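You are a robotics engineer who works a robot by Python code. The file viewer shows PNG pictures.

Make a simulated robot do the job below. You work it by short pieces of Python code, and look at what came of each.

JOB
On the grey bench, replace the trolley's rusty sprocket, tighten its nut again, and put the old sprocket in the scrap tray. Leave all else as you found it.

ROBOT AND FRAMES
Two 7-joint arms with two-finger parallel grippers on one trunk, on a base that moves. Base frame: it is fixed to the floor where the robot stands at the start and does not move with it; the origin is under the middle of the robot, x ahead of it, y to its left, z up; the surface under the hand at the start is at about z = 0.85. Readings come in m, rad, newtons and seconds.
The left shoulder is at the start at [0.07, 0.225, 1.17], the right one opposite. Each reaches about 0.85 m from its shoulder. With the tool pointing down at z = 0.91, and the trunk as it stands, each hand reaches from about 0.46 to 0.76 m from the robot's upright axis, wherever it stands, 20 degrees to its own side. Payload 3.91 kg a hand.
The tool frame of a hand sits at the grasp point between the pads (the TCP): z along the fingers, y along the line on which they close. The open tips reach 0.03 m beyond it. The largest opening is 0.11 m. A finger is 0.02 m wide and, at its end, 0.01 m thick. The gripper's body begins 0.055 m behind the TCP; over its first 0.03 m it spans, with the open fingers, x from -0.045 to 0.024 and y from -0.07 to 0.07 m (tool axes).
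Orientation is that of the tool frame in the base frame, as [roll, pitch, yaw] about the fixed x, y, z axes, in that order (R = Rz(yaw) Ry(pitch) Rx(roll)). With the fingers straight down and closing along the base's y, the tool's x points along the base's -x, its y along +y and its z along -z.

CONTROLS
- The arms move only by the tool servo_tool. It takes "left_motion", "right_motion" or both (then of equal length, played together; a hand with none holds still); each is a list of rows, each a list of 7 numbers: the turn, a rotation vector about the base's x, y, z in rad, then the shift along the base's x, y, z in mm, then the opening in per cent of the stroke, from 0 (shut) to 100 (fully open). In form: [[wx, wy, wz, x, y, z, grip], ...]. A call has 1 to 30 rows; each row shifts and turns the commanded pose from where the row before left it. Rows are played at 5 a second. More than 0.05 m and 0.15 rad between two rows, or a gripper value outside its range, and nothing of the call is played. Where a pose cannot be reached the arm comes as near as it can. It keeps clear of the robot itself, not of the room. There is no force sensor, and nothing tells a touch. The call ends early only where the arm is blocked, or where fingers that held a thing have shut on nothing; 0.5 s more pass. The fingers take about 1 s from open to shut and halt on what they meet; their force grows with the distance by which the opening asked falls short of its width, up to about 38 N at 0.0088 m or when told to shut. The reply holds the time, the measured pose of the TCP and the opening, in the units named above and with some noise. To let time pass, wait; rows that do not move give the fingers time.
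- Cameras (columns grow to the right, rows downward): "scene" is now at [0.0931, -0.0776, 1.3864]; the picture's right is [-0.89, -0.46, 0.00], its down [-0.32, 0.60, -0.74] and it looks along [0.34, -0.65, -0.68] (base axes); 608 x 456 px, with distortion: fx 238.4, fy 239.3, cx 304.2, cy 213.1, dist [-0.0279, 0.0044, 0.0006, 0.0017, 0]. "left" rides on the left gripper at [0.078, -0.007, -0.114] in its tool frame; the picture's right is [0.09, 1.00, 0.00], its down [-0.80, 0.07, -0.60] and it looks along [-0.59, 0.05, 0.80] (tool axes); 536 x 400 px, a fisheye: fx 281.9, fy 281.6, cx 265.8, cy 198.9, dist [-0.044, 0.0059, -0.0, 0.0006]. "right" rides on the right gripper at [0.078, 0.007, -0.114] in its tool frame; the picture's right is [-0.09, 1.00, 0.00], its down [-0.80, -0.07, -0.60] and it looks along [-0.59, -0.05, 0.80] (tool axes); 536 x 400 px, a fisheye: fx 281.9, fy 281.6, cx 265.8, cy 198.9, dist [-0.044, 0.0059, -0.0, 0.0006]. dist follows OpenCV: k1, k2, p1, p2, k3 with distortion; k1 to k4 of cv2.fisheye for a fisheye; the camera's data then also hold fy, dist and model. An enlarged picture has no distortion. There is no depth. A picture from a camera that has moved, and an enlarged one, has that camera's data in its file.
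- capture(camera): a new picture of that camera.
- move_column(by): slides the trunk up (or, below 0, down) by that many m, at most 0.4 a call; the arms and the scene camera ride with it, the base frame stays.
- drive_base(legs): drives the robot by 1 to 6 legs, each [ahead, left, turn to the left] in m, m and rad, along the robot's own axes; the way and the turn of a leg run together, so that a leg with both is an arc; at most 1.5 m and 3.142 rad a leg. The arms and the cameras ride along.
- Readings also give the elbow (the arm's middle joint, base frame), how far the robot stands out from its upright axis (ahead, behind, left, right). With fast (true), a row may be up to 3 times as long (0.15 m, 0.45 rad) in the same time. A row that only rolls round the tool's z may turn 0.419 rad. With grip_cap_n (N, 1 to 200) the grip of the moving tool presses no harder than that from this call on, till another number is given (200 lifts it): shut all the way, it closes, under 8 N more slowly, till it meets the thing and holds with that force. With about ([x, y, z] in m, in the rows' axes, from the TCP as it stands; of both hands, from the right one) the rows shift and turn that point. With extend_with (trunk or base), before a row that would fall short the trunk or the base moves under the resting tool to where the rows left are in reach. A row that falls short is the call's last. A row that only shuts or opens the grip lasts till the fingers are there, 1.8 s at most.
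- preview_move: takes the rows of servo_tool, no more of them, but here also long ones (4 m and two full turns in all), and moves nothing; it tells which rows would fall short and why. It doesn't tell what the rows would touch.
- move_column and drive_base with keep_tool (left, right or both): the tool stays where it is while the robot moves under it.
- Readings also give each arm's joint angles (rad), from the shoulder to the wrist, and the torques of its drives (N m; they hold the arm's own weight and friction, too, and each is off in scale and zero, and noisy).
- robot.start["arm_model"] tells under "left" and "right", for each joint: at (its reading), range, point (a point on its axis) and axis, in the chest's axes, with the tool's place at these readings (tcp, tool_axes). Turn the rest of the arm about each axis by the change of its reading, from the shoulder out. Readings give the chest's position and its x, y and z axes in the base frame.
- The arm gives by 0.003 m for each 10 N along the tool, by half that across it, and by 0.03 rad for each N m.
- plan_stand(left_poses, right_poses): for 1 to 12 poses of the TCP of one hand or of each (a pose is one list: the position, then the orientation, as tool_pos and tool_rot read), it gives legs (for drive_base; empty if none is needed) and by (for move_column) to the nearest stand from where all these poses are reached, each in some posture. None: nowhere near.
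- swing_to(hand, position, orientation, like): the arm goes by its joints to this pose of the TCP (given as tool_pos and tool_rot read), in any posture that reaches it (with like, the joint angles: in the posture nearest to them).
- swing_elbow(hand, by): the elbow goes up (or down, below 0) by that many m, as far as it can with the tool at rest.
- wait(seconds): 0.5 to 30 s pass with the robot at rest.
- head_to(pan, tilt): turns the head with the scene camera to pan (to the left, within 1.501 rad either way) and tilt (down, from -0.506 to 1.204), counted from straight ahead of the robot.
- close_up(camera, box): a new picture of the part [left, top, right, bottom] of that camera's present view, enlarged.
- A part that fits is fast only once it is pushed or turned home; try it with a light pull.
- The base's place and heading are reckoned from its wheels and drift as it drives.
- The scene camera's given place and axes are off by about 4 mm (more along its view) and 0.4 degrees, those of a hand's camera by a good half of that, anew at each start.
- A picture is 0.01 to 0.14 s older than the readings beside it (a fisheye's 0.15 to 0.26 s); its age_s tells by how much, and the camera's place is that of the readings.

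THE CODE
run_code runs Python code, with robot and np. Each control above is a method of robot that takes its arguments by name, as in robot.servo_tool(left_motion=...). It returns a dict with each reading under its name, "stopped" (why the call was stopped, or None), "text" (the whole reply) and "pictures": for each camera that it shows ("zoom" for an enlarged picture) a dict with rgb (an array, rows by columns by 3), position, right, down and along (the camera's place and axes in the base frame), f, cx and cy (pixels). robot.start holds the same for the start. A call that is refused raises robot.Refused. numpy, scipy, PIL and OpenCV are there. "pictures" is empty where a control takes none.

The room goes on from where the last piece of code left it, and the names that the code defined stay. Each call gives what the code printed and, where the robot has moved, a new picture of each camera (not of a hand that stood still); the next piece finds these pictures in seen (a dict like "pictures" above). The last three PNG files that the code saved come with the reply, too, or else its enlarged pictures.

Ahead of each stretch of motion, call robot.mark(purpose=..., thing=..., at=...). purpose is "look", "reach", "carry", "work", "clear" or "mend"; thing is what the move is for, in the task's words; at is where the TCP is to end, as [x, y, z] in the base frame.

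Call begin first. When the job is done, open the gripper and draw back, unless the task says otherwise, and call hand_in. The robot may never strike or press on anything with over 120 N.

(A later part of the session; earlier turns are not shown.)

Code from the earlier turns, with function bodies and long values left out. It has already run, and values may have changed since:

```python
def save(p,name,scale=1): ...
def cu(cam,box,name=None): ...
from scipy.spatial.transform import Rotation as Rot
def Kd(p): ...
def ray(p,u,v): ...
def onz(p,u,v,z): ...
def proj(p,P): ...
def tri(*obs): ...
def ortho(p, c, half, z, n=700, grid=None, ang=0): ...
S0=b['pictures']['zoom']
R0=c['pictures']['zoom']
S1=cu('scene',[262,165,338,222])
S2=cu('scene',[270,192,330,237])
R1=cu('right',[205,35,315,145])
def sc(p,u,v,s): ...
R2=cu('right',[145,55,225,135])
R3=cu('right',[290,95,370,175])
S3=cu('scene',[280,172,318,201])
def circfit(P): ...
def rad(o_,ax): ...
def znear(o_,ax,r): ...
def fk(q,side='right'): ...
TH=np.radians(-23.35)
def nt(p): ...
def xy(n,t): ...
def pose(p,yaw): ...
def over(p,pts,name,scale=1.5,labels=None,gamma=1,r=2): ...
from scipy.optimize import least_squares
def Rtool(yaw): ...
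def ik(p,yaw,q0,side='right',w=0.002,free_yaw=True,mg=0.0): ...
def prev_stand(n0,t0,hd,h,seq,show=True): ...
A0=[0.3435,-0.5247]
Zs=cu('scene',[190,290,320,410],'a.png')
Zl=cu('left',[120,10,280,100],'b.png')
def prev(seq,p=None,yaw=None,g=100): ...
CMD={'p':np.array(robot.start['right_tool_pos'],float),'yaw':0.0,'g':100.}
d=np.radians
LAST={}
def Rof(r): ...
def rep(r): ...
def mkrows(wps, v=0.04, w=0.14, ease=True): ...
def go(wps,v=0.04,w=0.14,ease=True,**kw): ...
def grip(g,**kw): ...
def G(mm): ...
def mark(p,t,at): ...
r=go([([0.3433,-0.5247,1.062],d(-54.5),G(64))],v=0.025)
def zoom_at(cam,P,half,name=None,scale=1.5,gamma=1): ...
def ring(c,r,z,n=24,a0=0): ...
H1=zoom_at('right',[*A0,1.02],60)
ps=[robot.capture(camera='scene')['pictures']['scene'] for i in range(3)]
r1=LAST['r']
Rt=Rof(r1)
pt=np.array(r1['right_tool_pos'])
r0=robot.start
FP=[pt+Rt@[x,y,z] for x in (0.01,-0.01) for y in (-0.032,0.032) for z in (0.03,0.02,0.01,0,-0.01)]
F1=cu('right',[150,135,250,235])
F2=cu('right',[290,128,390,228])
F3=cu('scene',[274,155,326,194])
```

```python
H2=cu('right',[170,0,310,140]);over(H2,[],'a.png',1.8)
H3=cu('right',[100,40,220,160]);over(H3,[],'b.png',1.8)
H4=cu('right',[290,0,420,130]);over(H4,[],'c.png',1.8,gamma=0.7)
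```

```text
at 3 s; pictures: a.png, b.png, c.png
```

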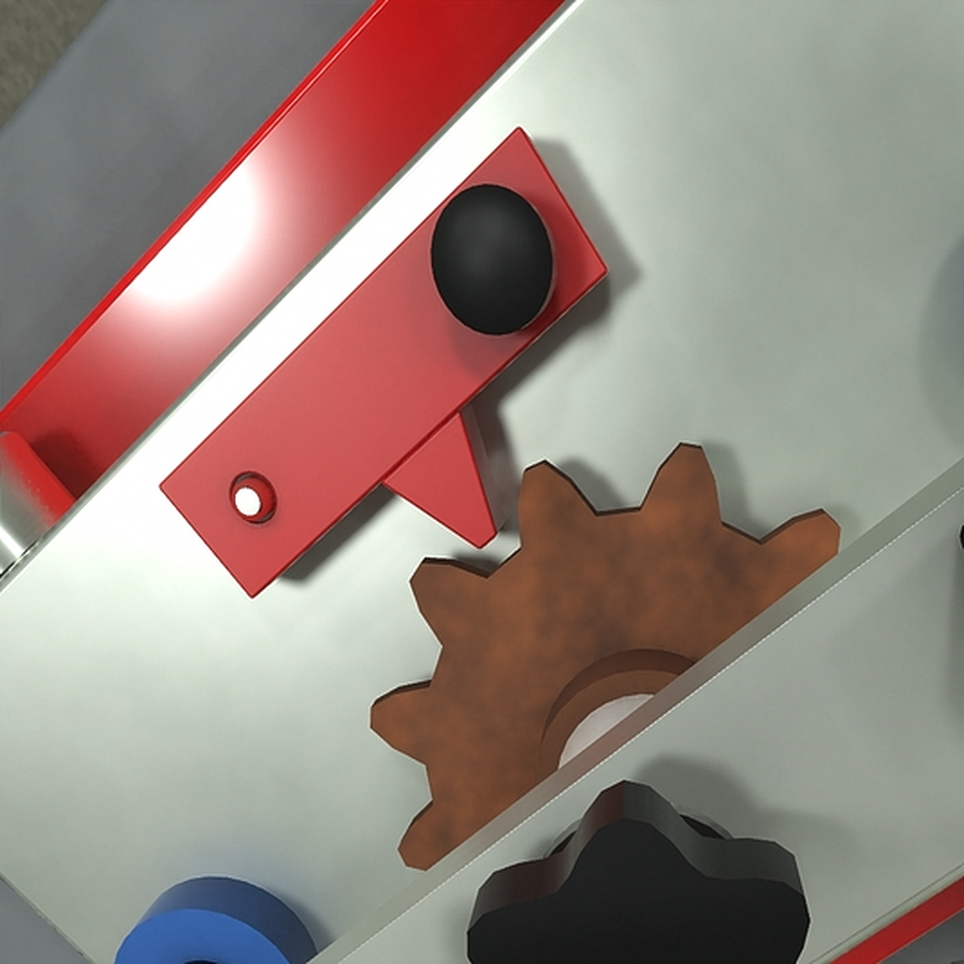

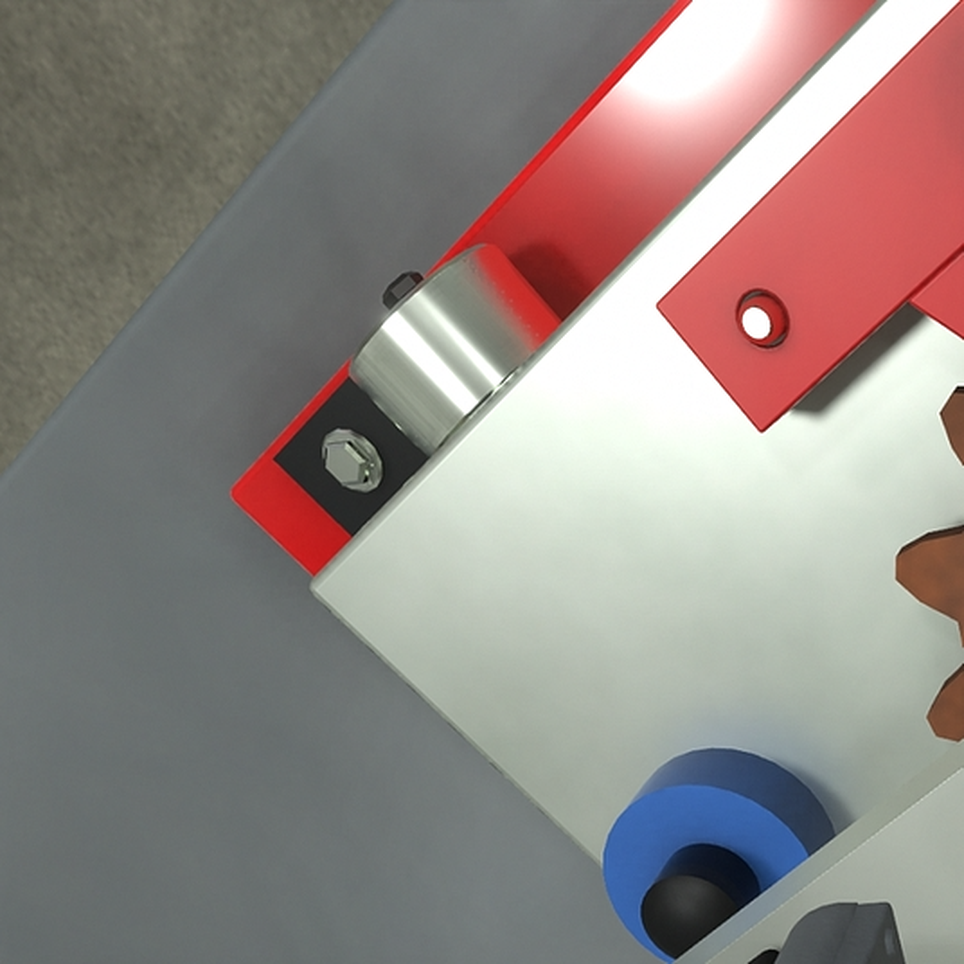

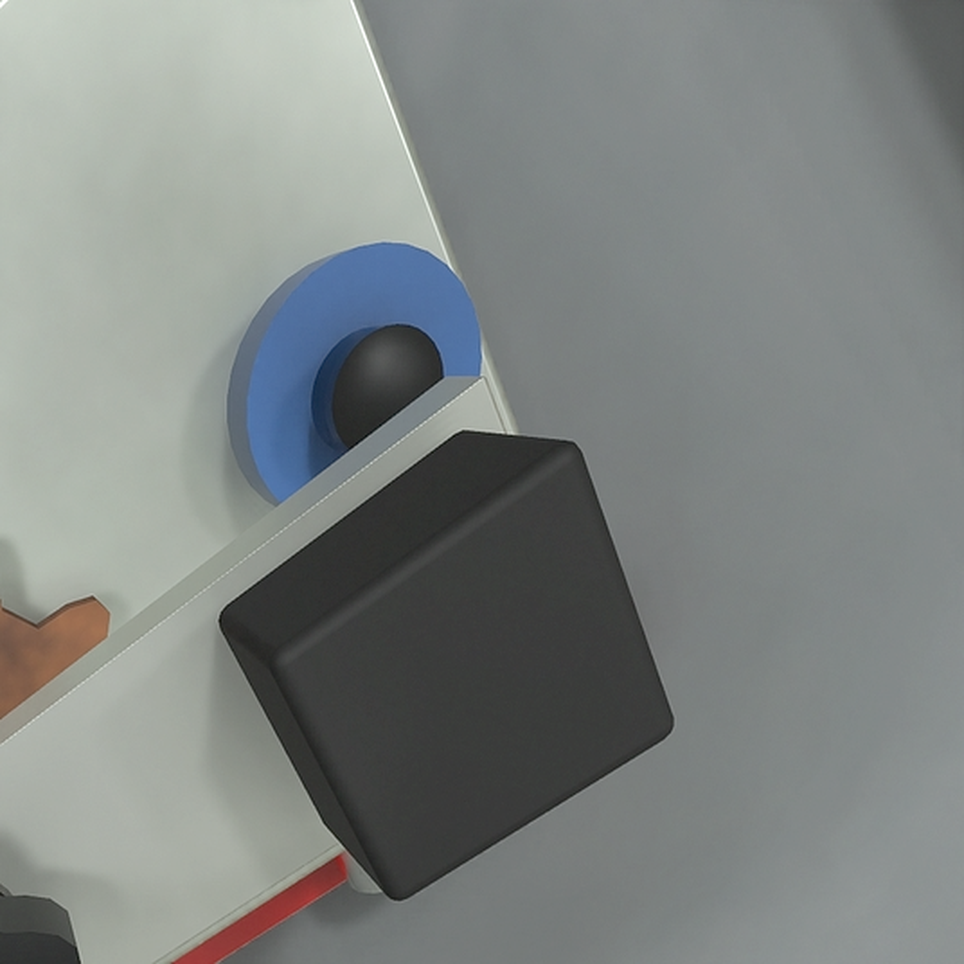

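```python
def Rc(p):
    M=np.stack([p['right'],p['down'],p['along']],1);U,_,V=np.linalg.svd(M);return U@V
def isscene(p): return p['rgb'].shape[1]==608
def corr(p,x):
    q=dict(p);R=Rc(p);q['position']=np.array(p['position'])+R@x[:3];R2=R@Rot.from_rotvec(x[3:6]).as_matrix()
    q['right'],q['down'],q['along']=R2.T;return q
OBS={'hole':[sc(S1,463,233,1.6),sc(S3,467,289,1.6),sc(R1,461,741,1.8),sc(H1,366,403,1.5),sc(F3,451,524,1.6)],
'ptip':[sc(S2,634,476,1.6),sc(R1,570,225,1.8),sc(H2,489,540,1.8)],
'pfl':[sc(S2,520,641,1.6),sc(R1,855,190,1.8),sc(H2,607,270,1.8)],
'pnl':[sc(R1,914,28,1.8),sc(H2,521,126,1.8)],
'pfr':[sc(S2,873,431,1.6),sc(H2,253,598,1.8),(R0,230,196)],
'pnr':[sc(S2,958,497,1.6),sc(H2,159,487,1.8),(R0,239,156)],
'tA':[sc(S2,702,454,1.6),sc(R1,494,164,1.8),sc(H2,417,572,1.8)],
'tB':[sc(S2,588,520,1.6),sc(R1,659,228,1.8),sc(H2,535,467,1.8)],
'tC':[sc(S2,432,540,1.6),sc(R1,766,371,1.8),sc(H2,690,447,1.8)],
'tD':[sc(S2,287,499,1.6),sc(R1,788,547,1.8),sc(H2,831,521,1.8)],
'tZ':[sc(S2,757,354,1.6),sc(R1,323,204,1.8),sc(H2,371,717,1.8)],
'tY':[sc(S2,727,255,1.6),sc(R1,203,335,1.8),sc(H2,403,858,1.8)],
'bnl':[sc(S1,125,603,1.6),sc(R3,661,288,1.6),sc(H4,483,377,1.8)],
'bnr':[sc(S1,877,217,1.6),sc(R2,261,122,1.6),sc(F1,51,428,1.7)],
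'rail':[(S0,519,228),(R0,92,30),sc(H3,231,494,1.8)]}
FING=[(sc(F1,543,173,1.7),H1,1,-1,.064),(sc(F1,601,412,1.7),H1,-1,-1,.064),(sc(F2,267,167,1.7),H1,1,1,.064),(sc(F3,220,502,1.6),H1,1,1,.064),(sc(F3,699,466,1.6),H1,1,-1,.064),
((R0,116,425),R0,1,-1,.11),((R0,130,468),R0,-1,-1,.11),((R0,423,399),R0,1,1,.11),((R0,418,440),R0,-1,1,.11)]
TCPS=[(R0,r0),(H1,r1)]
RCT0=Rof(r0).T@Rc(R0) # camera axes in tool
def toolpose(p,x=None):
    x=CAL[12:18] if x is None else x
    R=Rc(p)@RCT0.T@Rot.from_rotvec(x[3:6]).as_matrix();return np.array(p['position'])-R@(np.array([0.078,0.007,-0.114])+x[:3]),R
def rres(p,u,v,X,x):
    o,dd=ray(corr(p,x[6:12] if isscene(p) else x[:6]),u,v);w=X-o;return np.cross(dd,w/np.linalg.norm(w))*p['f']/1.0
def bundle():
    keys=list(OBS);X0=np.concatenate([tri(*OBS[k])[0] for k in keys])
    def f(x):
        res=[x[:3]/0.0023,x[3:6]/0.004,x[6:9]/0.004,x[9:12]/0.006,(x[18:21]-[0.0095,0.0008,0.0295])/[0.0007,0.0007,0.001]]
        for i,k in enumerate(keys):
            for p,u,v in OBS[k]: res.append(rres(p,u,v,x[21+3*i:24+3*i],x))
        for (p,u,v),hp,sx,sy,w in FING:
            t,R=toolpose(hp,x[12:18]);res.append(rres(p,u,v,t+R@[sx*x[18],sy*(w/2+x[19]),x[20]],x)/1.5)
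        for hp,rr in TCPS:
            t,R=toolpose(hp,x[12:18]);res.append((t-rr['right_tool_pos'])/0.0006);res.append(Rot.from_matrix(R@Rof(rr).T).as_rotvec()/0.0015)
        return np.concatenate(res)
    s=least_squares(f,np.r_[np.zeros(18),0.0095,0.0008,0.0295,X0],x_scale=1e-3,loss='soft_l1')
    cov=np.linalg.inv(s.jac.T@s.jac);sd=np.sqrt(np.diag(cov))
    print('rms',np.sqrt(np.mean(s.fun**2)));print('hand',s.x[:6],sd[:6]);print('scene',s.x[6:12]);print('tool',s.x[12:18],sd[12:18]);print('finger',s.x[18:21])
    return s.x[:21],{k:s.x[21+3*i:24+3*i] for i,k in enumerate(keys)},sd
CAL,LM,sd=bundle()
for k in LM: print(k,LM[k])
print(sd[21:24],circfit([LM[k] for k in LM if k[0]=='t']))
print(toolpose(R0)[0],toolpose(H1)[0],CMD)
def C(p): return corr(p,CAL[6:12] if isscene(p) else CAL[:6])
```

```text
rms 0.5376693256858673
hand [ 0.0026 -0.0004 -0.0004  0.0042  0.0026  0.002 ] [0.0008 0.0009 0.0012 0.0025 0.0029 0.0025]
scene [-0.0001  0.0001 -0.0011 -0.004   0.0013  0.0056]
tool [-0.0007 -0.0031 -0.0009  0.0002  0.0007 -0.0004] [0.0005 0.0004 0.0006 0.0012 0.0012 0.0011]
finger [0.0096 0.001  0.0296]
hole [ 0.3416 -0.5213  1.0205]
ptip [ 0.2991 -0.5024  0.9161]
pfl [ 0.2983 -0.4588  0.9165]
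pnl [ 0.2786 -0.4501  0.9145]
pfr [ 0.2669 -0.5318  0.9158]
pnr [ 0.2471 -0.5233  0.9163]
tA [ 0.2906 -0.5131  0.9158]
tB [ 0.3009 -0.4887  0.9168]
tC [ 0.3223 -0.4727  0.9164]
tD [ 0.3492 -0.4696  0.9167]
tZ [ 0.2931 -0.5397  0.9165]
tY [ 0.3093 -0.5613  0.9166]
bnl [ 0.3622 -0.4211  0.9911]
bnr [ 0.2829 -0.6043  0.9912]
rail [ 0.1734 -0.6115  0.8586]
[0.0003 0.0004 0.0012] (array([ 0.3416, -0.5208]), np.float64(0.051813481188089365), array([-0.0003,  0.0001,  0.0001, -0.    ,  0.0002, -0.0001]))
[ 0.337  -0.513   1.1458] [ 0.3426 -0.5231  1.0621] {'p': array([ 0.3433, -0.5247,  1.062 ]), 'yaw': -0.9512044423369096, 'g': 58.18181818181818}
at 3 s; pictures: none, as the robot has not moved
```

```python
CMD['p']=toolpose(H1)[0].copy()
AX=np.array([0.3416,-0.5211])
go([([*AX,1.0305],None,None)],v=0.015)
r=grip(0)
def true_pose(show=True):
    p=robot.capture(camera='right')['pictures']['right'];t,R=toolpose(p)
    if show: print('true',t,'true-cmd mm',((t-CMD['p'])*1000).round(1),'rot',Rot.from_matrix(R@Rtool(CMD['yaw']).T).as_rotvec().round(4))
    return t,R
true_pose()
H5=zoom_at('right',[*AX,1.02],75);over(C(H5),ring(AX,0.00525,1.0205,12)+ring(AX,0.024,1.0205,6,d(5.5)),'a.png',gamma=0.6);TCPS.append((H5,r))
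S5=zoom_at('scene',[*AX,1.01],26);over(C(S5),ring(AX,0.00525,1.0205,12),'b.png',1.6,gamma=0.6)
```

```text
t 3.9 stop None pos [ 0.3398 -0.5219  1.0299] err mm [-1.8 -0.8 -0.6] roterr [ 0.002 -0.002 -0.   ] yaw -54.5 w 0.064
   q [ 0.209  2.243 -0.384  1.871 -1.234  0.586  2.721] tau [ 5.65 11.99  6.41 -2.6   0.1   0.08 -0.06] chest [ 0.005  -0.0036  1.169 ]
t 5.0 stop None pos [ 0.3407 -0.5218  1.0302] err mm [-0.9 -0.7 -0.3] roterr [ 0.004  0.003 -0.002] yaw -54.5 w 0.0397
   q [ 0.202  2.243 -0.38   1.866 -1.237  0.59   2.719] tau [ 6.35 11.44  7.16 -3.71  0.57  0.15 -0.2 ] chest [ 0.0018 -0.003   1.17  ]
true [ 0.3431 -0.5206  1.0306] true-cmd mm [1.5 0.5 0.1] rot [ 0.0013  0.0026 -0.0005]
at 5 s; pictures: scene, right, a.png, b.png
```

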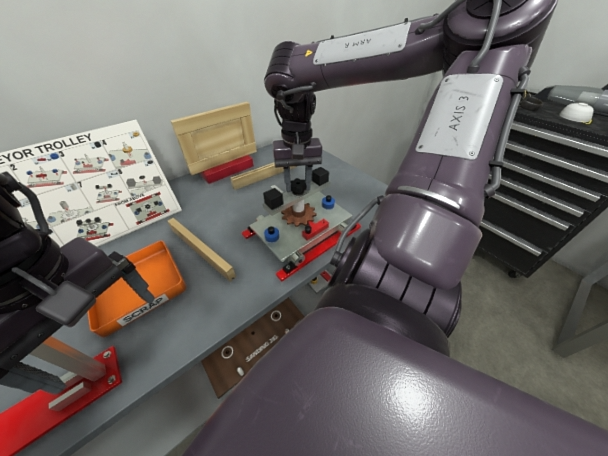

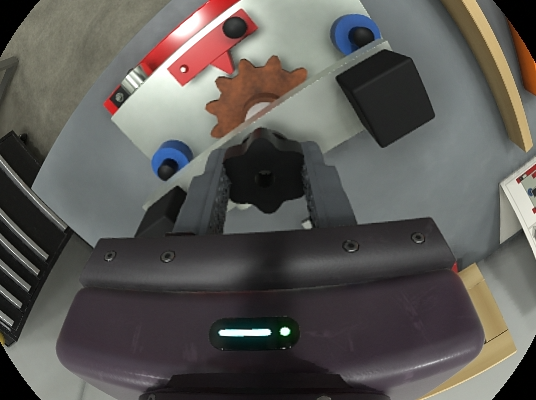

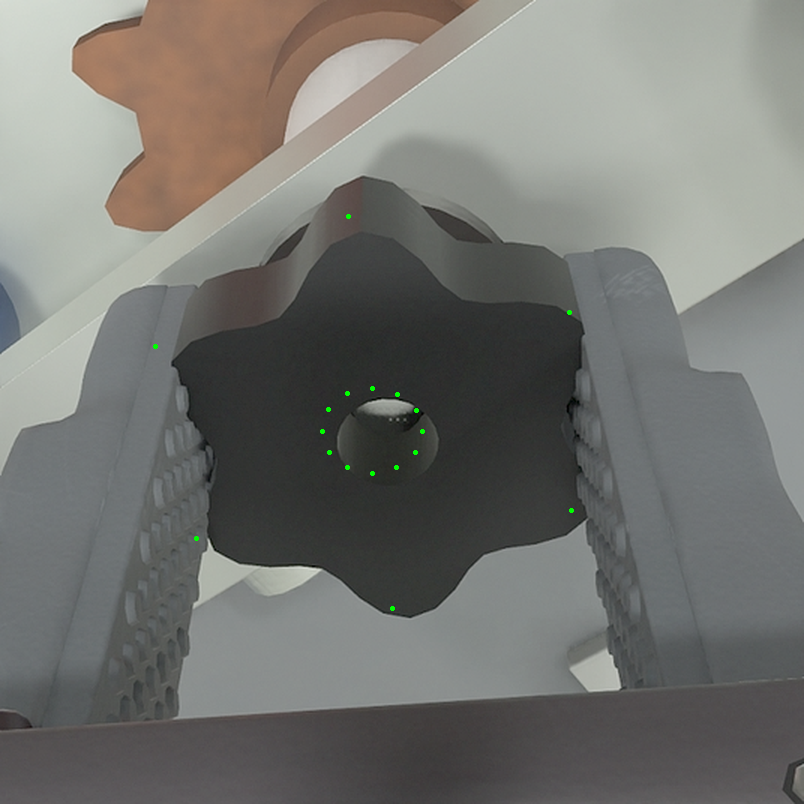

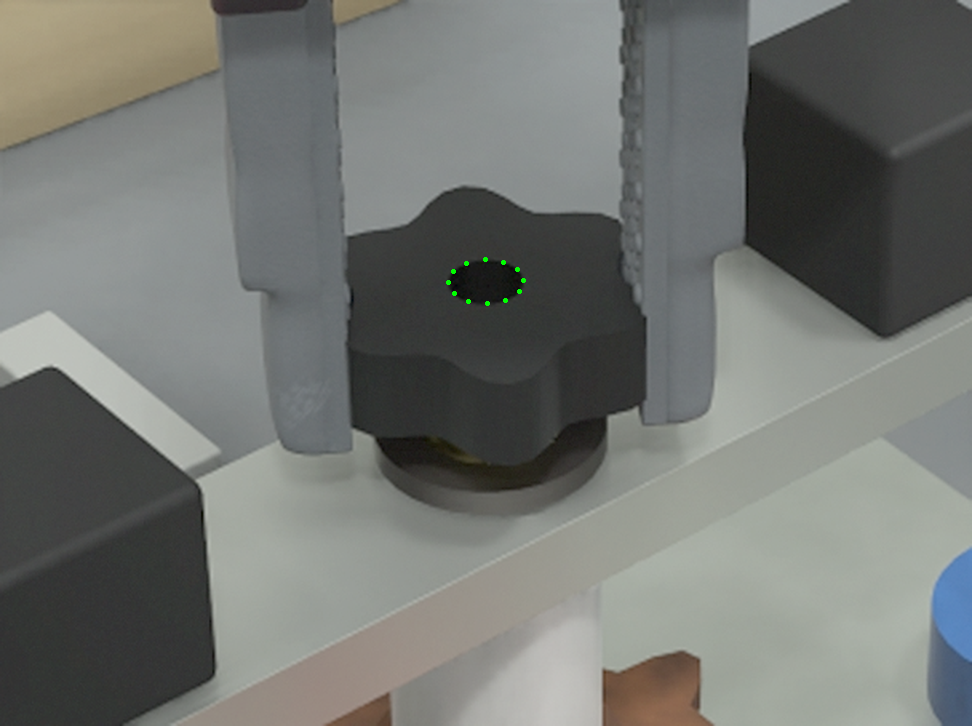

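```python
def rollrows(ang,dz=0,g=None,step=0.40,first=(0.5,),last=(0.5,)):
    g=CMD['g'] if g is None else g
    n=max(1,int(np.ceil(abs(ang)/step-sum(first)-sum(last))))
    wt=np.array(list(first)+[1]*n+list(last),float);wt/=wt.sum()
    return [[0.,0.,float(ang*x),0.,0.,float(dz*1000*x),float(g)] for x in wt]
def play(rows,**kw):
    t=robot.preview_move(right_motion=rows)['text'];assert 'every row is in reach' in t,t
    r=robot.servo_tool(right_motion=rows,**kw);s=np.array(rows).sum(0)
    CMD['p']=CMD['p']+s[3:6]/1000;CMD['yaw']+=s[2];CMD['g']=rows[-1][6]
    if r['stopped']: print(r['text'])
    return rep(r)
def TF(p):
    # hand picture with the camera given in the tool frame
    t,R=toolpose(p);q=C(p);o=dict(q);o['position']=R.T@(q['position']-t)
    for k in ('right','down','along'): o[k]=R.T@q[k]
    return o
def CW(p,pos=None,yaw=None):
    # hand picture placed by the commanded pose
    q=TF(p);R=Rtool(CMD['yaw'] if yaw is None else yaw);o=dict(q);o['position']=(CMD['p'] if pos is None else pos)+R@q['position']
    for k in ('right','down','along'): o[k]=R@q[k]
    return o
print('nut in tool',onz(*sc(TF(H5),388,441,1.5),0.010))
mark('work','nut',CMD['p'])
r=play(rollrows(d(120),step=0.3,first=(0.25,0.5,0.75)))
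true_pose()
H6=zoom_at('right',[*AX,1.02],75);over(TF(H6),ring([0,0],0.00525,0.010,12),'a.png',gamma=0.6)
S6=zoom_at('scene',[*AX,1.01],38);over(C(S6),ring(AX,0.00525,1.0205,12)+[LM['bnl'],LM['bnr']],'b.png',1.6,gamma=0.6)
```

```text
nut in tool [-0.0008  0.0001  0.01  ]
t 7.2 stop None pos [ 0.3392 -0.5236  1.0298] err mm [-2.4 -2.5 -0.7] roterr [-0.001  0.003 -0.005] yaw 65.5 w 0.0397
   q [ 0.155  2.33  -0.415  1.885 -1.121  0.641  0.67 ] tau [ 4.62 10.06  6.99 -0.63  0.72  1.6  -0.17] chest [ 0.0027 -0.0045  1.1708]
true [ 0.3382 -0.5243  1.0305] true-cmd mm [-3.4 -3.2  0. ] rot [-0.0046  0.0021 -0.0025]
at 7 s; pictures: scene, right, a.png, b.png
```

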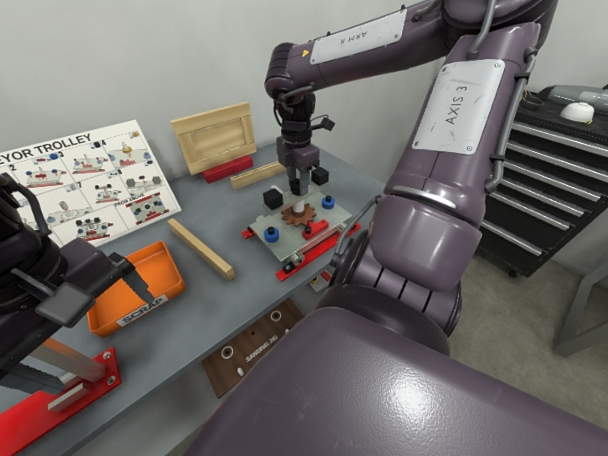

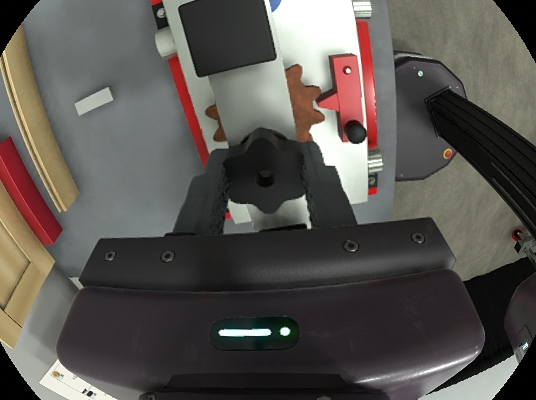

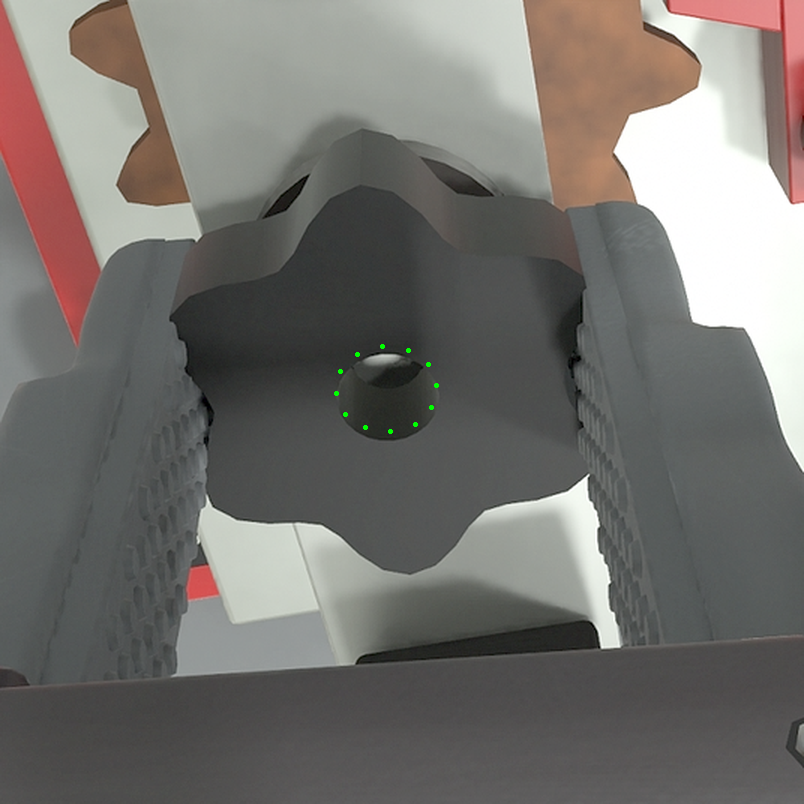

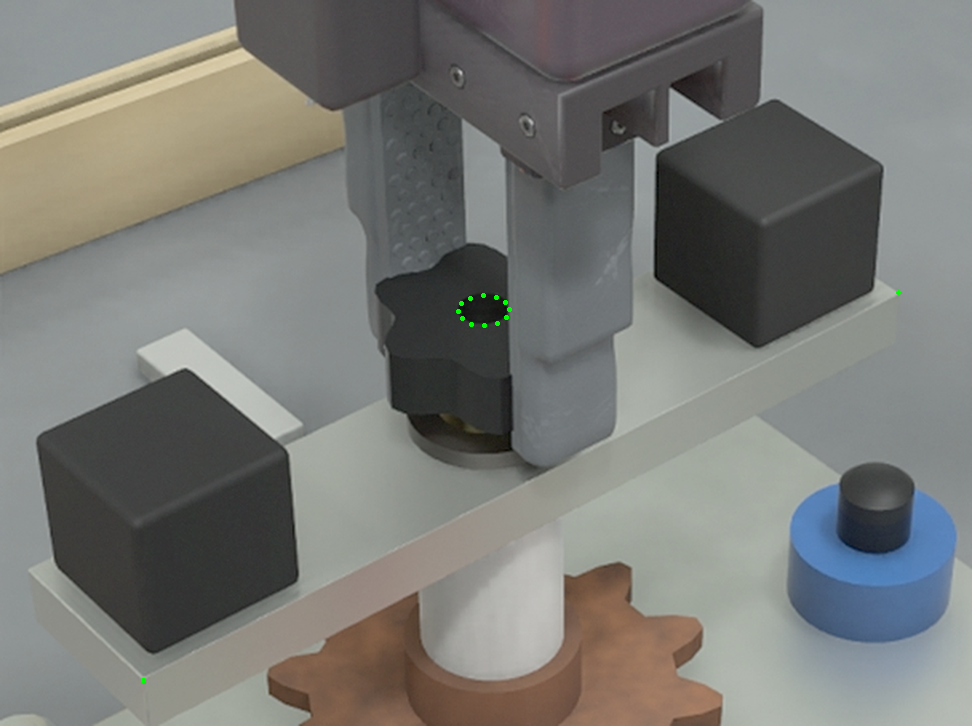

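```python
def force(r,base=(0.08,0.1)):
    q=np.array(r['right_joint angles']);x,R,P,A=fk(q);tip=x+R[:,2]*0.02
    J=np.array([np.cross(A[i],tip-P[i])[:2] for i in (4,5)]);F=np.linalg.solve(J,np.array(r['right_joint torques'][4:6])-base)
    return (np.array(r['chest axes']).T@[*F,0])[:2].round(1)
print(force(r))
rows=rollrows(d(180),dz=0.0015)
for w_ in rows: w_[3]=-0.4/len(rows);w_[4]=-0.8/len(rows)
try:
    r=play(rows)
except robot.Refused as e:
    print('refused',e)
    r=play([[0,0,0.14,-0.4,-0.8,1.5,0]]+rollrows(d(180)-0.14,first=()))
print(force(r));true_pose()
def nutlook(z=1.0205):
    H=cu('right',[190,100,340,250]);over(TF(H),ring([0,0],0.00525,0.010,12),'a.png',gamma=0.6)
    S=zoom_at('scene',[*AX,1.01],26);over(C(S),ring(AX,0.00525,z,12),'b.png',1.6,gamma=0.55);return H,S
H7,S7=nutlook()
```

```text
[0.9 7.6]
t 9.3 stop None pos [ 0.3415 -0.5222  1.0307] err mm [ 0.3 -0.3 -1.3] roterr [ 0.002 -0.004 -0.002] yaw 245.5 w 0.0397
   q [ 0.154  2.351 -0.433  1.89  -1.082  0.654 -2.459] tau [ 5.17 11.15  5.43 -4.13 -0.41 -0.1  -0.14] chest [ 0.0033 -0.0026  1.1699]
[-1.7 -1.4]
true [ 0.344  -0.524   1.0315] true-cmd mm [ 2.8 -2.1 -0.5] rot [ 0.0047 -0.0041 -0.0009]
at 9 s; pictures: scene, right, a.png, b.png
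```

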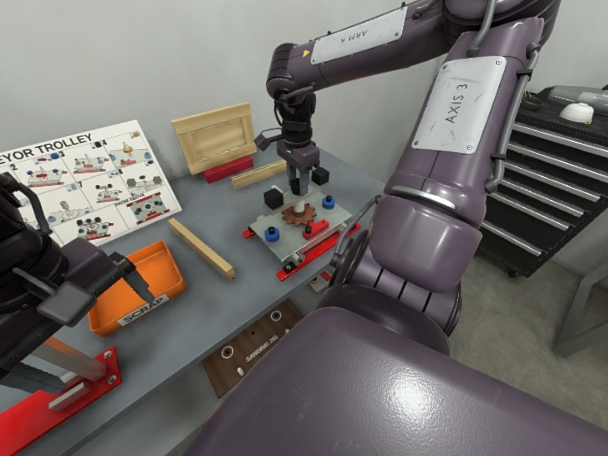

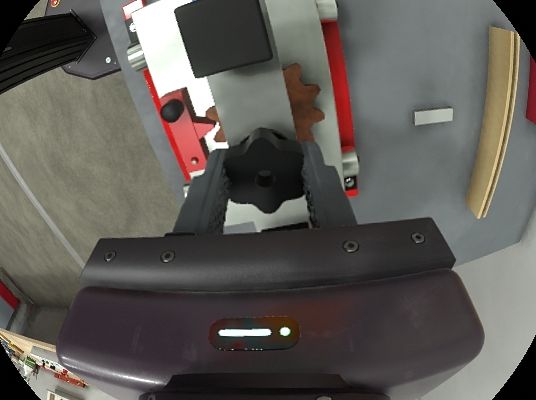

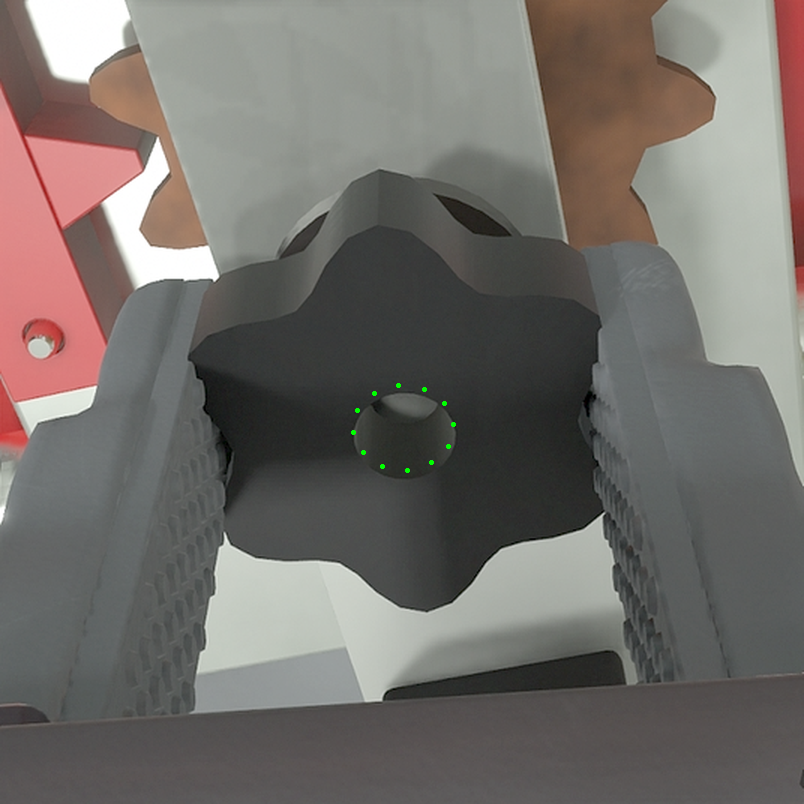

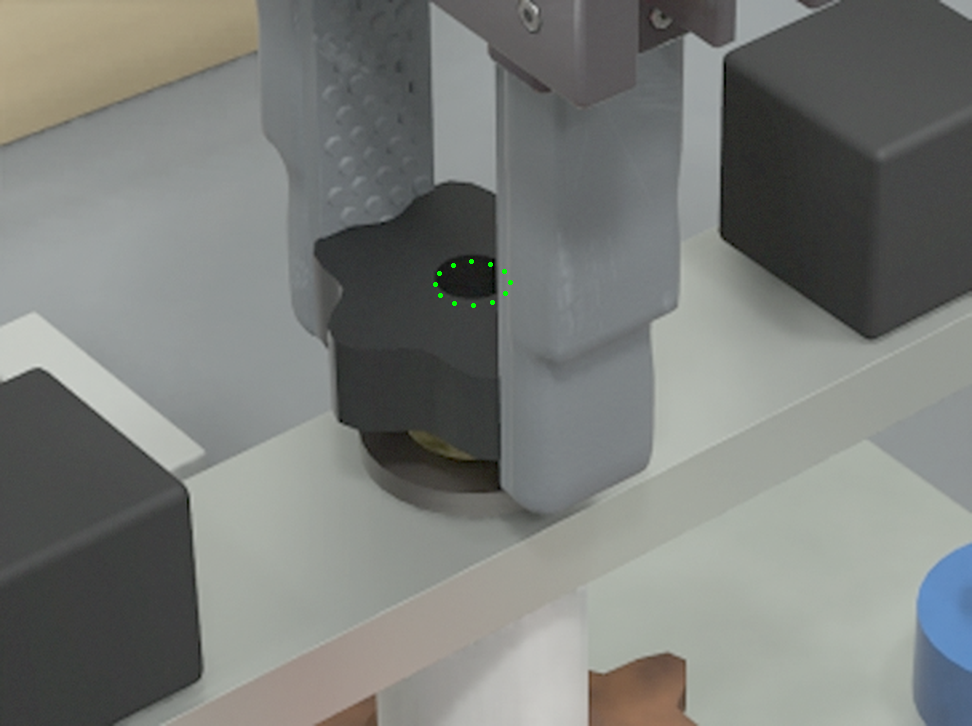

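```python
TCPS.append((H7,r))
def stroke(sign=1,ang=d(300),dz=0.00125,dzback=0.0,**kw):
    o=G(58);Z=[0.]*6
    rows=[Z+[o]]+rollrows(-sign*ang,dzback,o,step=0.41,first=(0.7,),last=(0.7,))+[Z+[0.]]
    r=play(rows,**kw);print('  F',force(r))
    r=play(rollrows(sign*ang,dz,0,step=0.41,first=(0.5,),last=(0.5,)));print('  F',force(r));return r
r=stroke(dz=0.0018,dzback=-0.0003)
H8,S8=nutlook(1.023);TCPS.append((H8,r))
```

```text
t 14.3 stop None pos [ 0.3396 -0.5228  1.0319] err mm [-1.6 -0.9  0.2] roterr [ 0.001  0.    -0.003] yaw -54.5 w 0.0397
   q [ 0.208  2.238 -0.379  1.864 -1.246  0.586  2.716] tau [ 5.27 11.15  7.16 -3.91  0.5  -0.08 -0.08] chest [ 0.002  -0.0028  1.1711]
  F [ 1.8 -0.5]
t 17.5 stop None pos [ 0.3409 -0.5227  1.0334] err mm [-0.3 -0.8 -0.1] roterr [ 0.001 -0.002  0.001] yaw 245.5 w 0.0397
   q [ 0.159  2.344 -0.426  1.888 -1.1    0.651 -2.468] tau [ 5.76 11.71  4.98 -2.63 -0.1   0.38 -0.19] chest [ 0.0037 -0.002   1.1712]
  F [-1.   1.1]
at 18 s; pictures: scene, a.png, b.png
```

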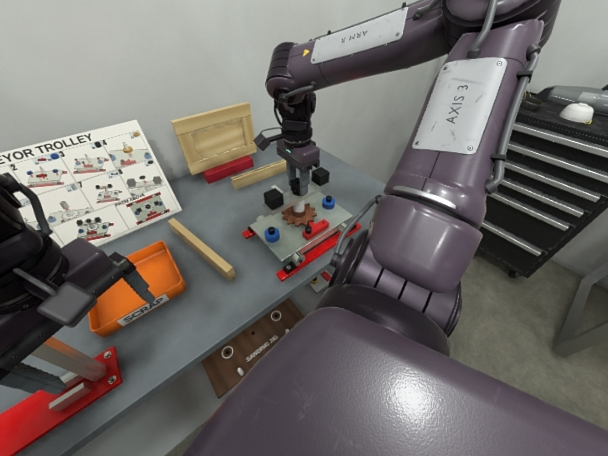

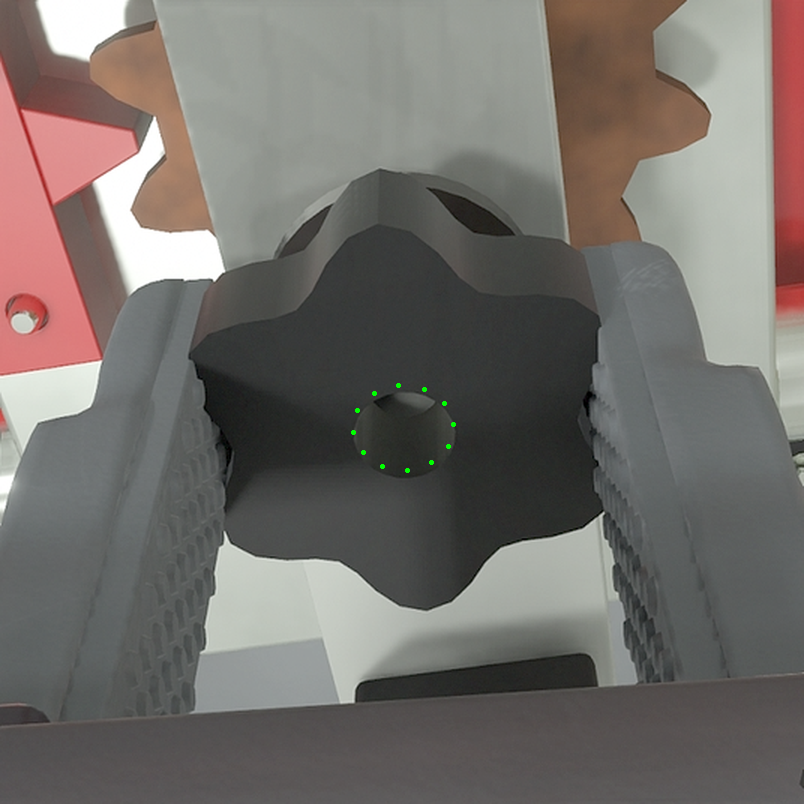

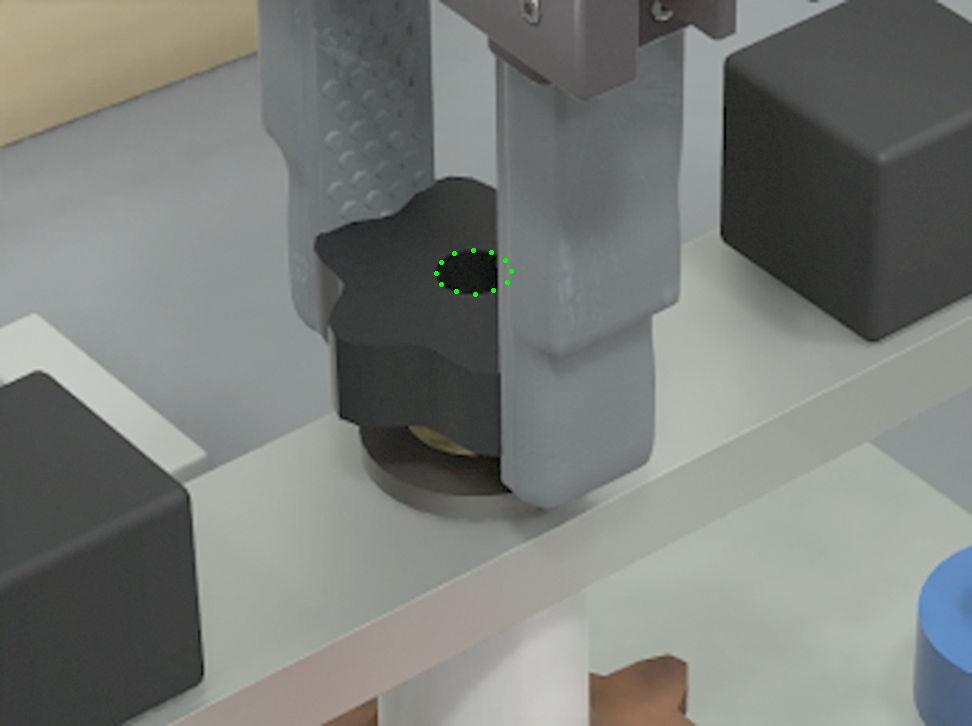

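```python
import time
TCPS.pop()
def nutlook(z=1.0205):
    S=zoom_at('scene',[*AX,1.01],26);over(C(S),ring(AX,0.00525,z,12),'b.png',1.6,gamma=0.55)
    H=cu('right',[190,100,340,250]);over(TF(H),ring([0,0],0.00525,0.010,12),'a.png',1.2,gamma=0.6);return H,S
r=stroke(dz=0.0028,dzback=-0.0005)
H9,S9=nutlook(1.02425);TCPS.append((H9,r))
```

```text
t 22.6 stop None pos [ 0.3403 -0.5219  1.032 ] err mm [-0.9  0.  -1. ] roterr [-0.     0.004 -0.   ] yaw -54.5 w 0.0394
   q [ 0.197  2.25  -0.375  1.864 -1.237  0.593  2.717] tau [ 6.35 11.38  7.09 -3.48  0.62 -0.05 -0.12] chest [ 0.0022 -0.0029  1.169 ]
  F [ 2.3 -0.3]
t 26.0 stop None pos [ 0.3397 -0.5235  1.0348] err mm [-1.5 -1.6 -1. ] roterr [0.003 0.002 0.006] yaw 245.5 w 0.0394
   q [ 0.159  2.335 -0.419  1.883 -1.115  0.651 -2.48 ] tau [ 7.3  13.3   6.22 -5.03 -0.11 -0.23 -0.23] chest [ 0.0039 -0.0025  1.1706]
  F [-0.4 -1.7]
at 26 s; pictures: scene, b.png, a.png
```

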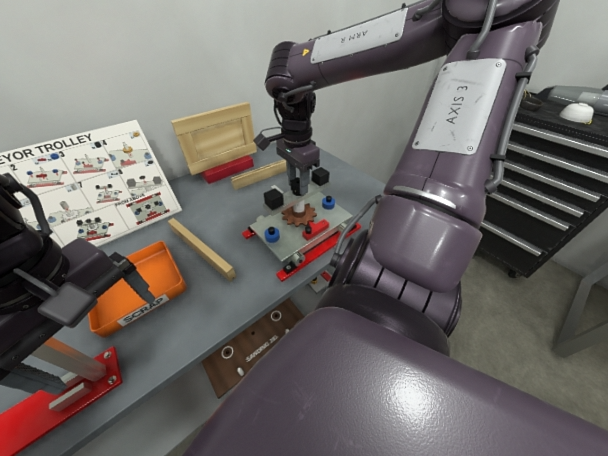

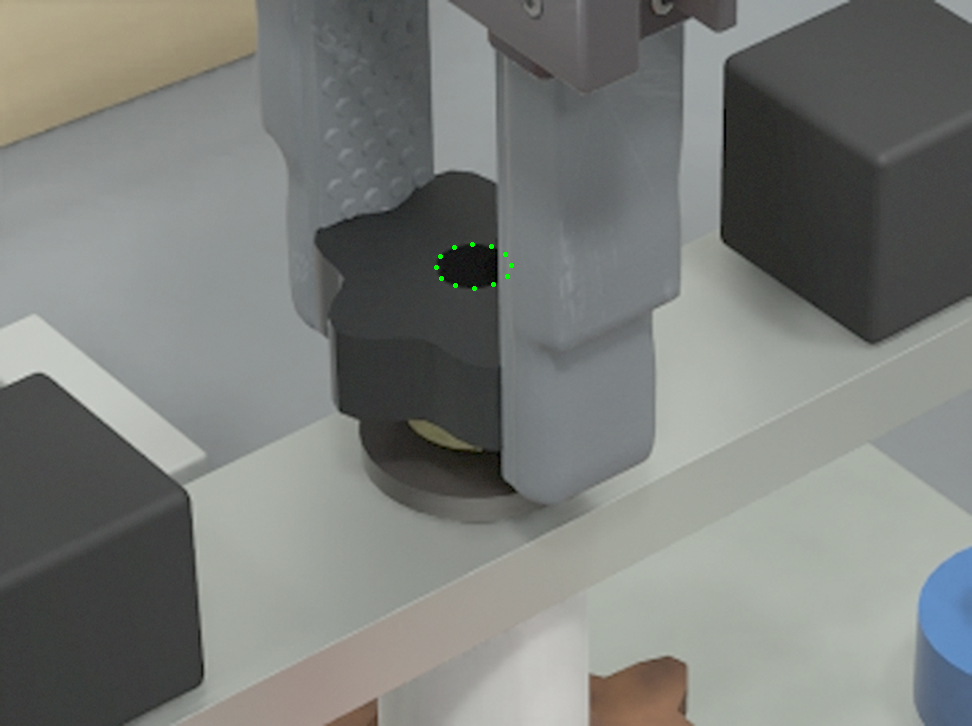

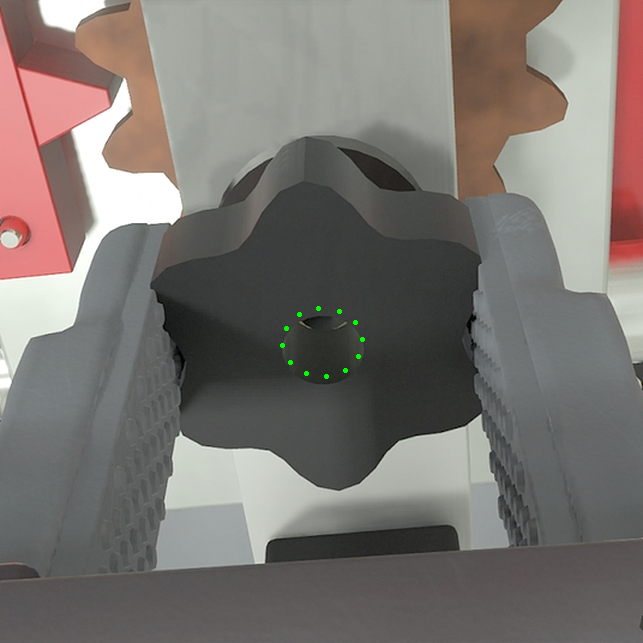

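```python
print(H7['age_s'],H8['age_s'],H9['age_s'],H7['right'],H8['right'],H9['right'])
time.sleep(0.6)
H9b=cu('right',[190,100,340,250]);print(H9b['age_s'],H9b['right'])
pts=[LM[k] for k in LM]
over(CW(H9b),pts,'a.png',1.2,gamma=0.6)
over(CW(H7,CMD['p']-[0,0,0.0038]),pts,'b.png',1.2,gamma=0.6)
Sx=cu('scene',[230,160,370,265]);over(C(Sx),pts,'c.png',1.5)
```

```text
0.248 0.228 0.243 [ 0.8696 -0.4938  0.0028] [ 0.8706 -0.4919  0.0014] [ 0.8729 -0.488  -0.0048]
0.243 [ 0.8729 -0.488  -0.0048]
at 26 s; pictures: a.png, b.png, c.png
```

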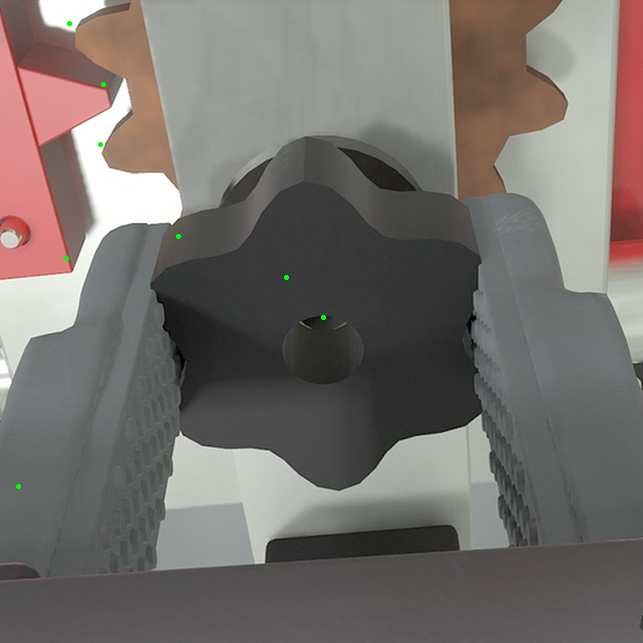

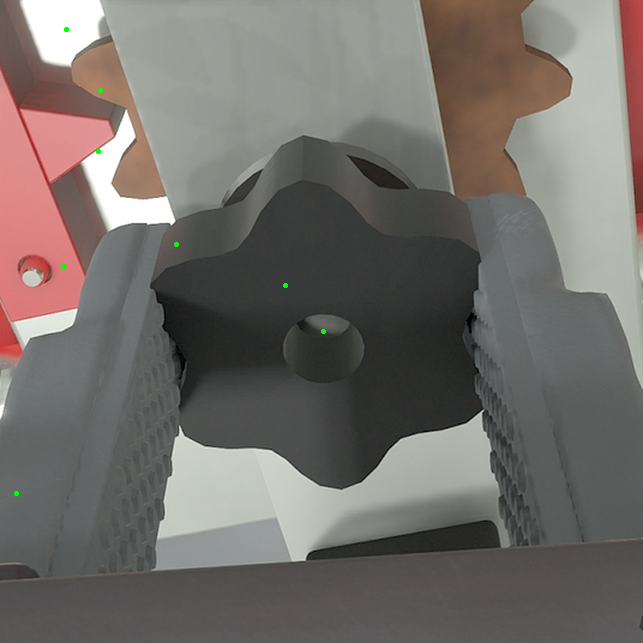

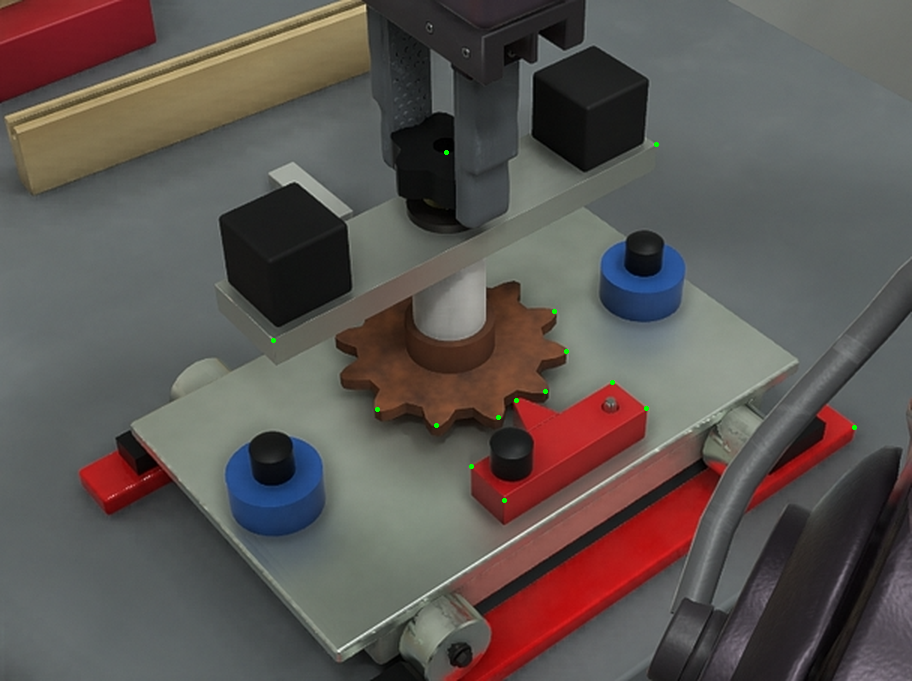

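```python
def still(n=1): return [[0.,0.,0.,0.,0.,0.,float(CMD['g'])] for i in range(n)]
def stroke(sign=1,ang=d(300),dz=0.00125,dzback=0.0,**kw):
    o=G(58);Z=[0.]*6
    rows=[Z+[o]]+rollrows(-sign*ang,dzback,o,step=0.41,first=(0.7,),last=(0.7,))+[Z+[0.]]
    r=play(rows,**kw);print('  F',force(r))
    r=play(rollrows(sign*ang,dz,0,step=0.41,first=(0.5,),last=(0.5,))+still(1));print('  F',force(r));return r
r=stroke(dz=0.0028,dzback=-0.0014)
H10,S10=nutlook(1.0255);TCPS.append((H10,r))
```

```text
t 31.1 stop None pos [ 0.3404 -0.5232  1.0333] err mm [-0.8 -1.3 -1.1] roterr [ 0.002  0.004 -0.003] yaw -54.5 w 0.0394
   q [ 0.204  2.229 -0.36   1.854 -1.272  0.585  2.707] tau [ 5.42 11.06  7.38 -2.13  0.38  0.66 -0.16] chest [ 0.003  -0.0027  1.1703]
  F [0.7 2.8]
t 34.4 stop None pos [ 0.3403 -0.5226  1.0356] err mm [-0.9 -0.7 -1.6] roterr [0.004 0.002 0.006] yaw 245.5 w 0.0394
   q [ 0.168  2.332 -0.417  1.878 -1.131  0.653 -2.491] tau [ 5.71 12.37  5.98 -3.05 -0.37  0.65 -0.18] chest [ 0.0037 -0.0033  1.1714]
  F [-2.4  2.1]
at 34 s; pictures: scene, b.png, a.png
```

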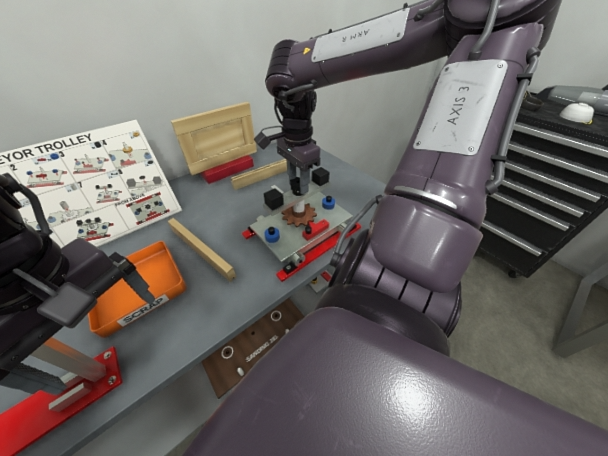

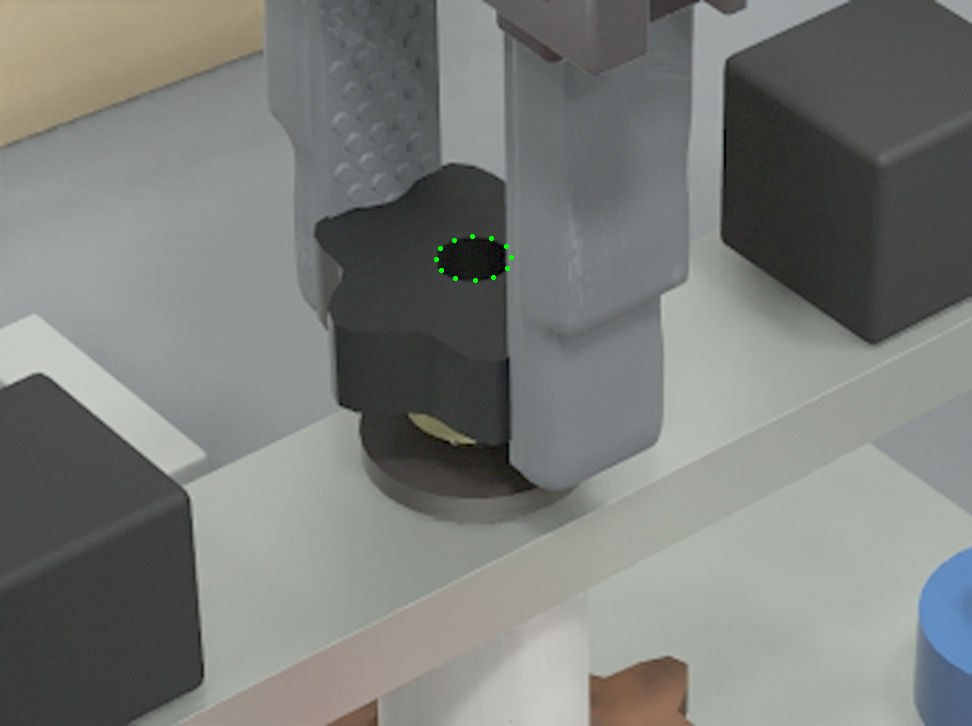

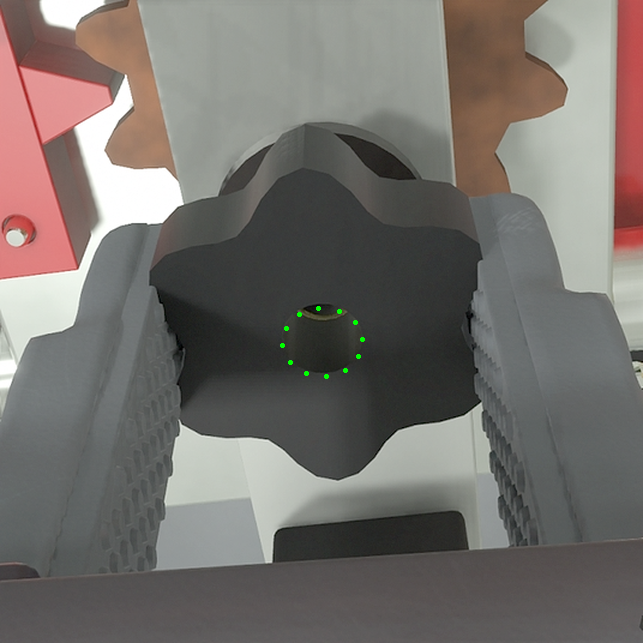

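```python
r=stroke(dz=0.0028,dzback=-0.0018)
H11,S11=nutlook(1.02675);TCPS.append((H11,r))
```

```text
t 39.4 stop None pos [ 0.34   -0.522   1.0349] err mm [-1.2 -0.1 -0.5] roterr [ 0.002  0.003 -0.   ] yaw -54.5 w 0.0394
   q [ 0.215  2.22  -0.36   1.852 -1.285  0.579  2.698] tau [ 5.39 11.59  6.88 -3.38  0.3   0.13 -0.14] chest [ 0.002  -0.0024  1.1698]
  F [0.8 0.3]
t 42.6 stop None pos [ 0.3411 -0.5234  1.0371] err mm [-0.1 -1.5 -1.1] roterr [ 0.001 -0.002 -0.   ] yaw 245.5 w 0.0394
   q [ 0.154  2.368 -0.431  1.888 -1.082  0.674 -2.464] tau [ 5.95 11.56  5.53 -2.85 -0.08  0.3  -0.07] chest [ 0.0024 -0.0022  1.1698]
  F [-0.9  0.8]
at 43 s; pictures: scene, b.png, a.png
```

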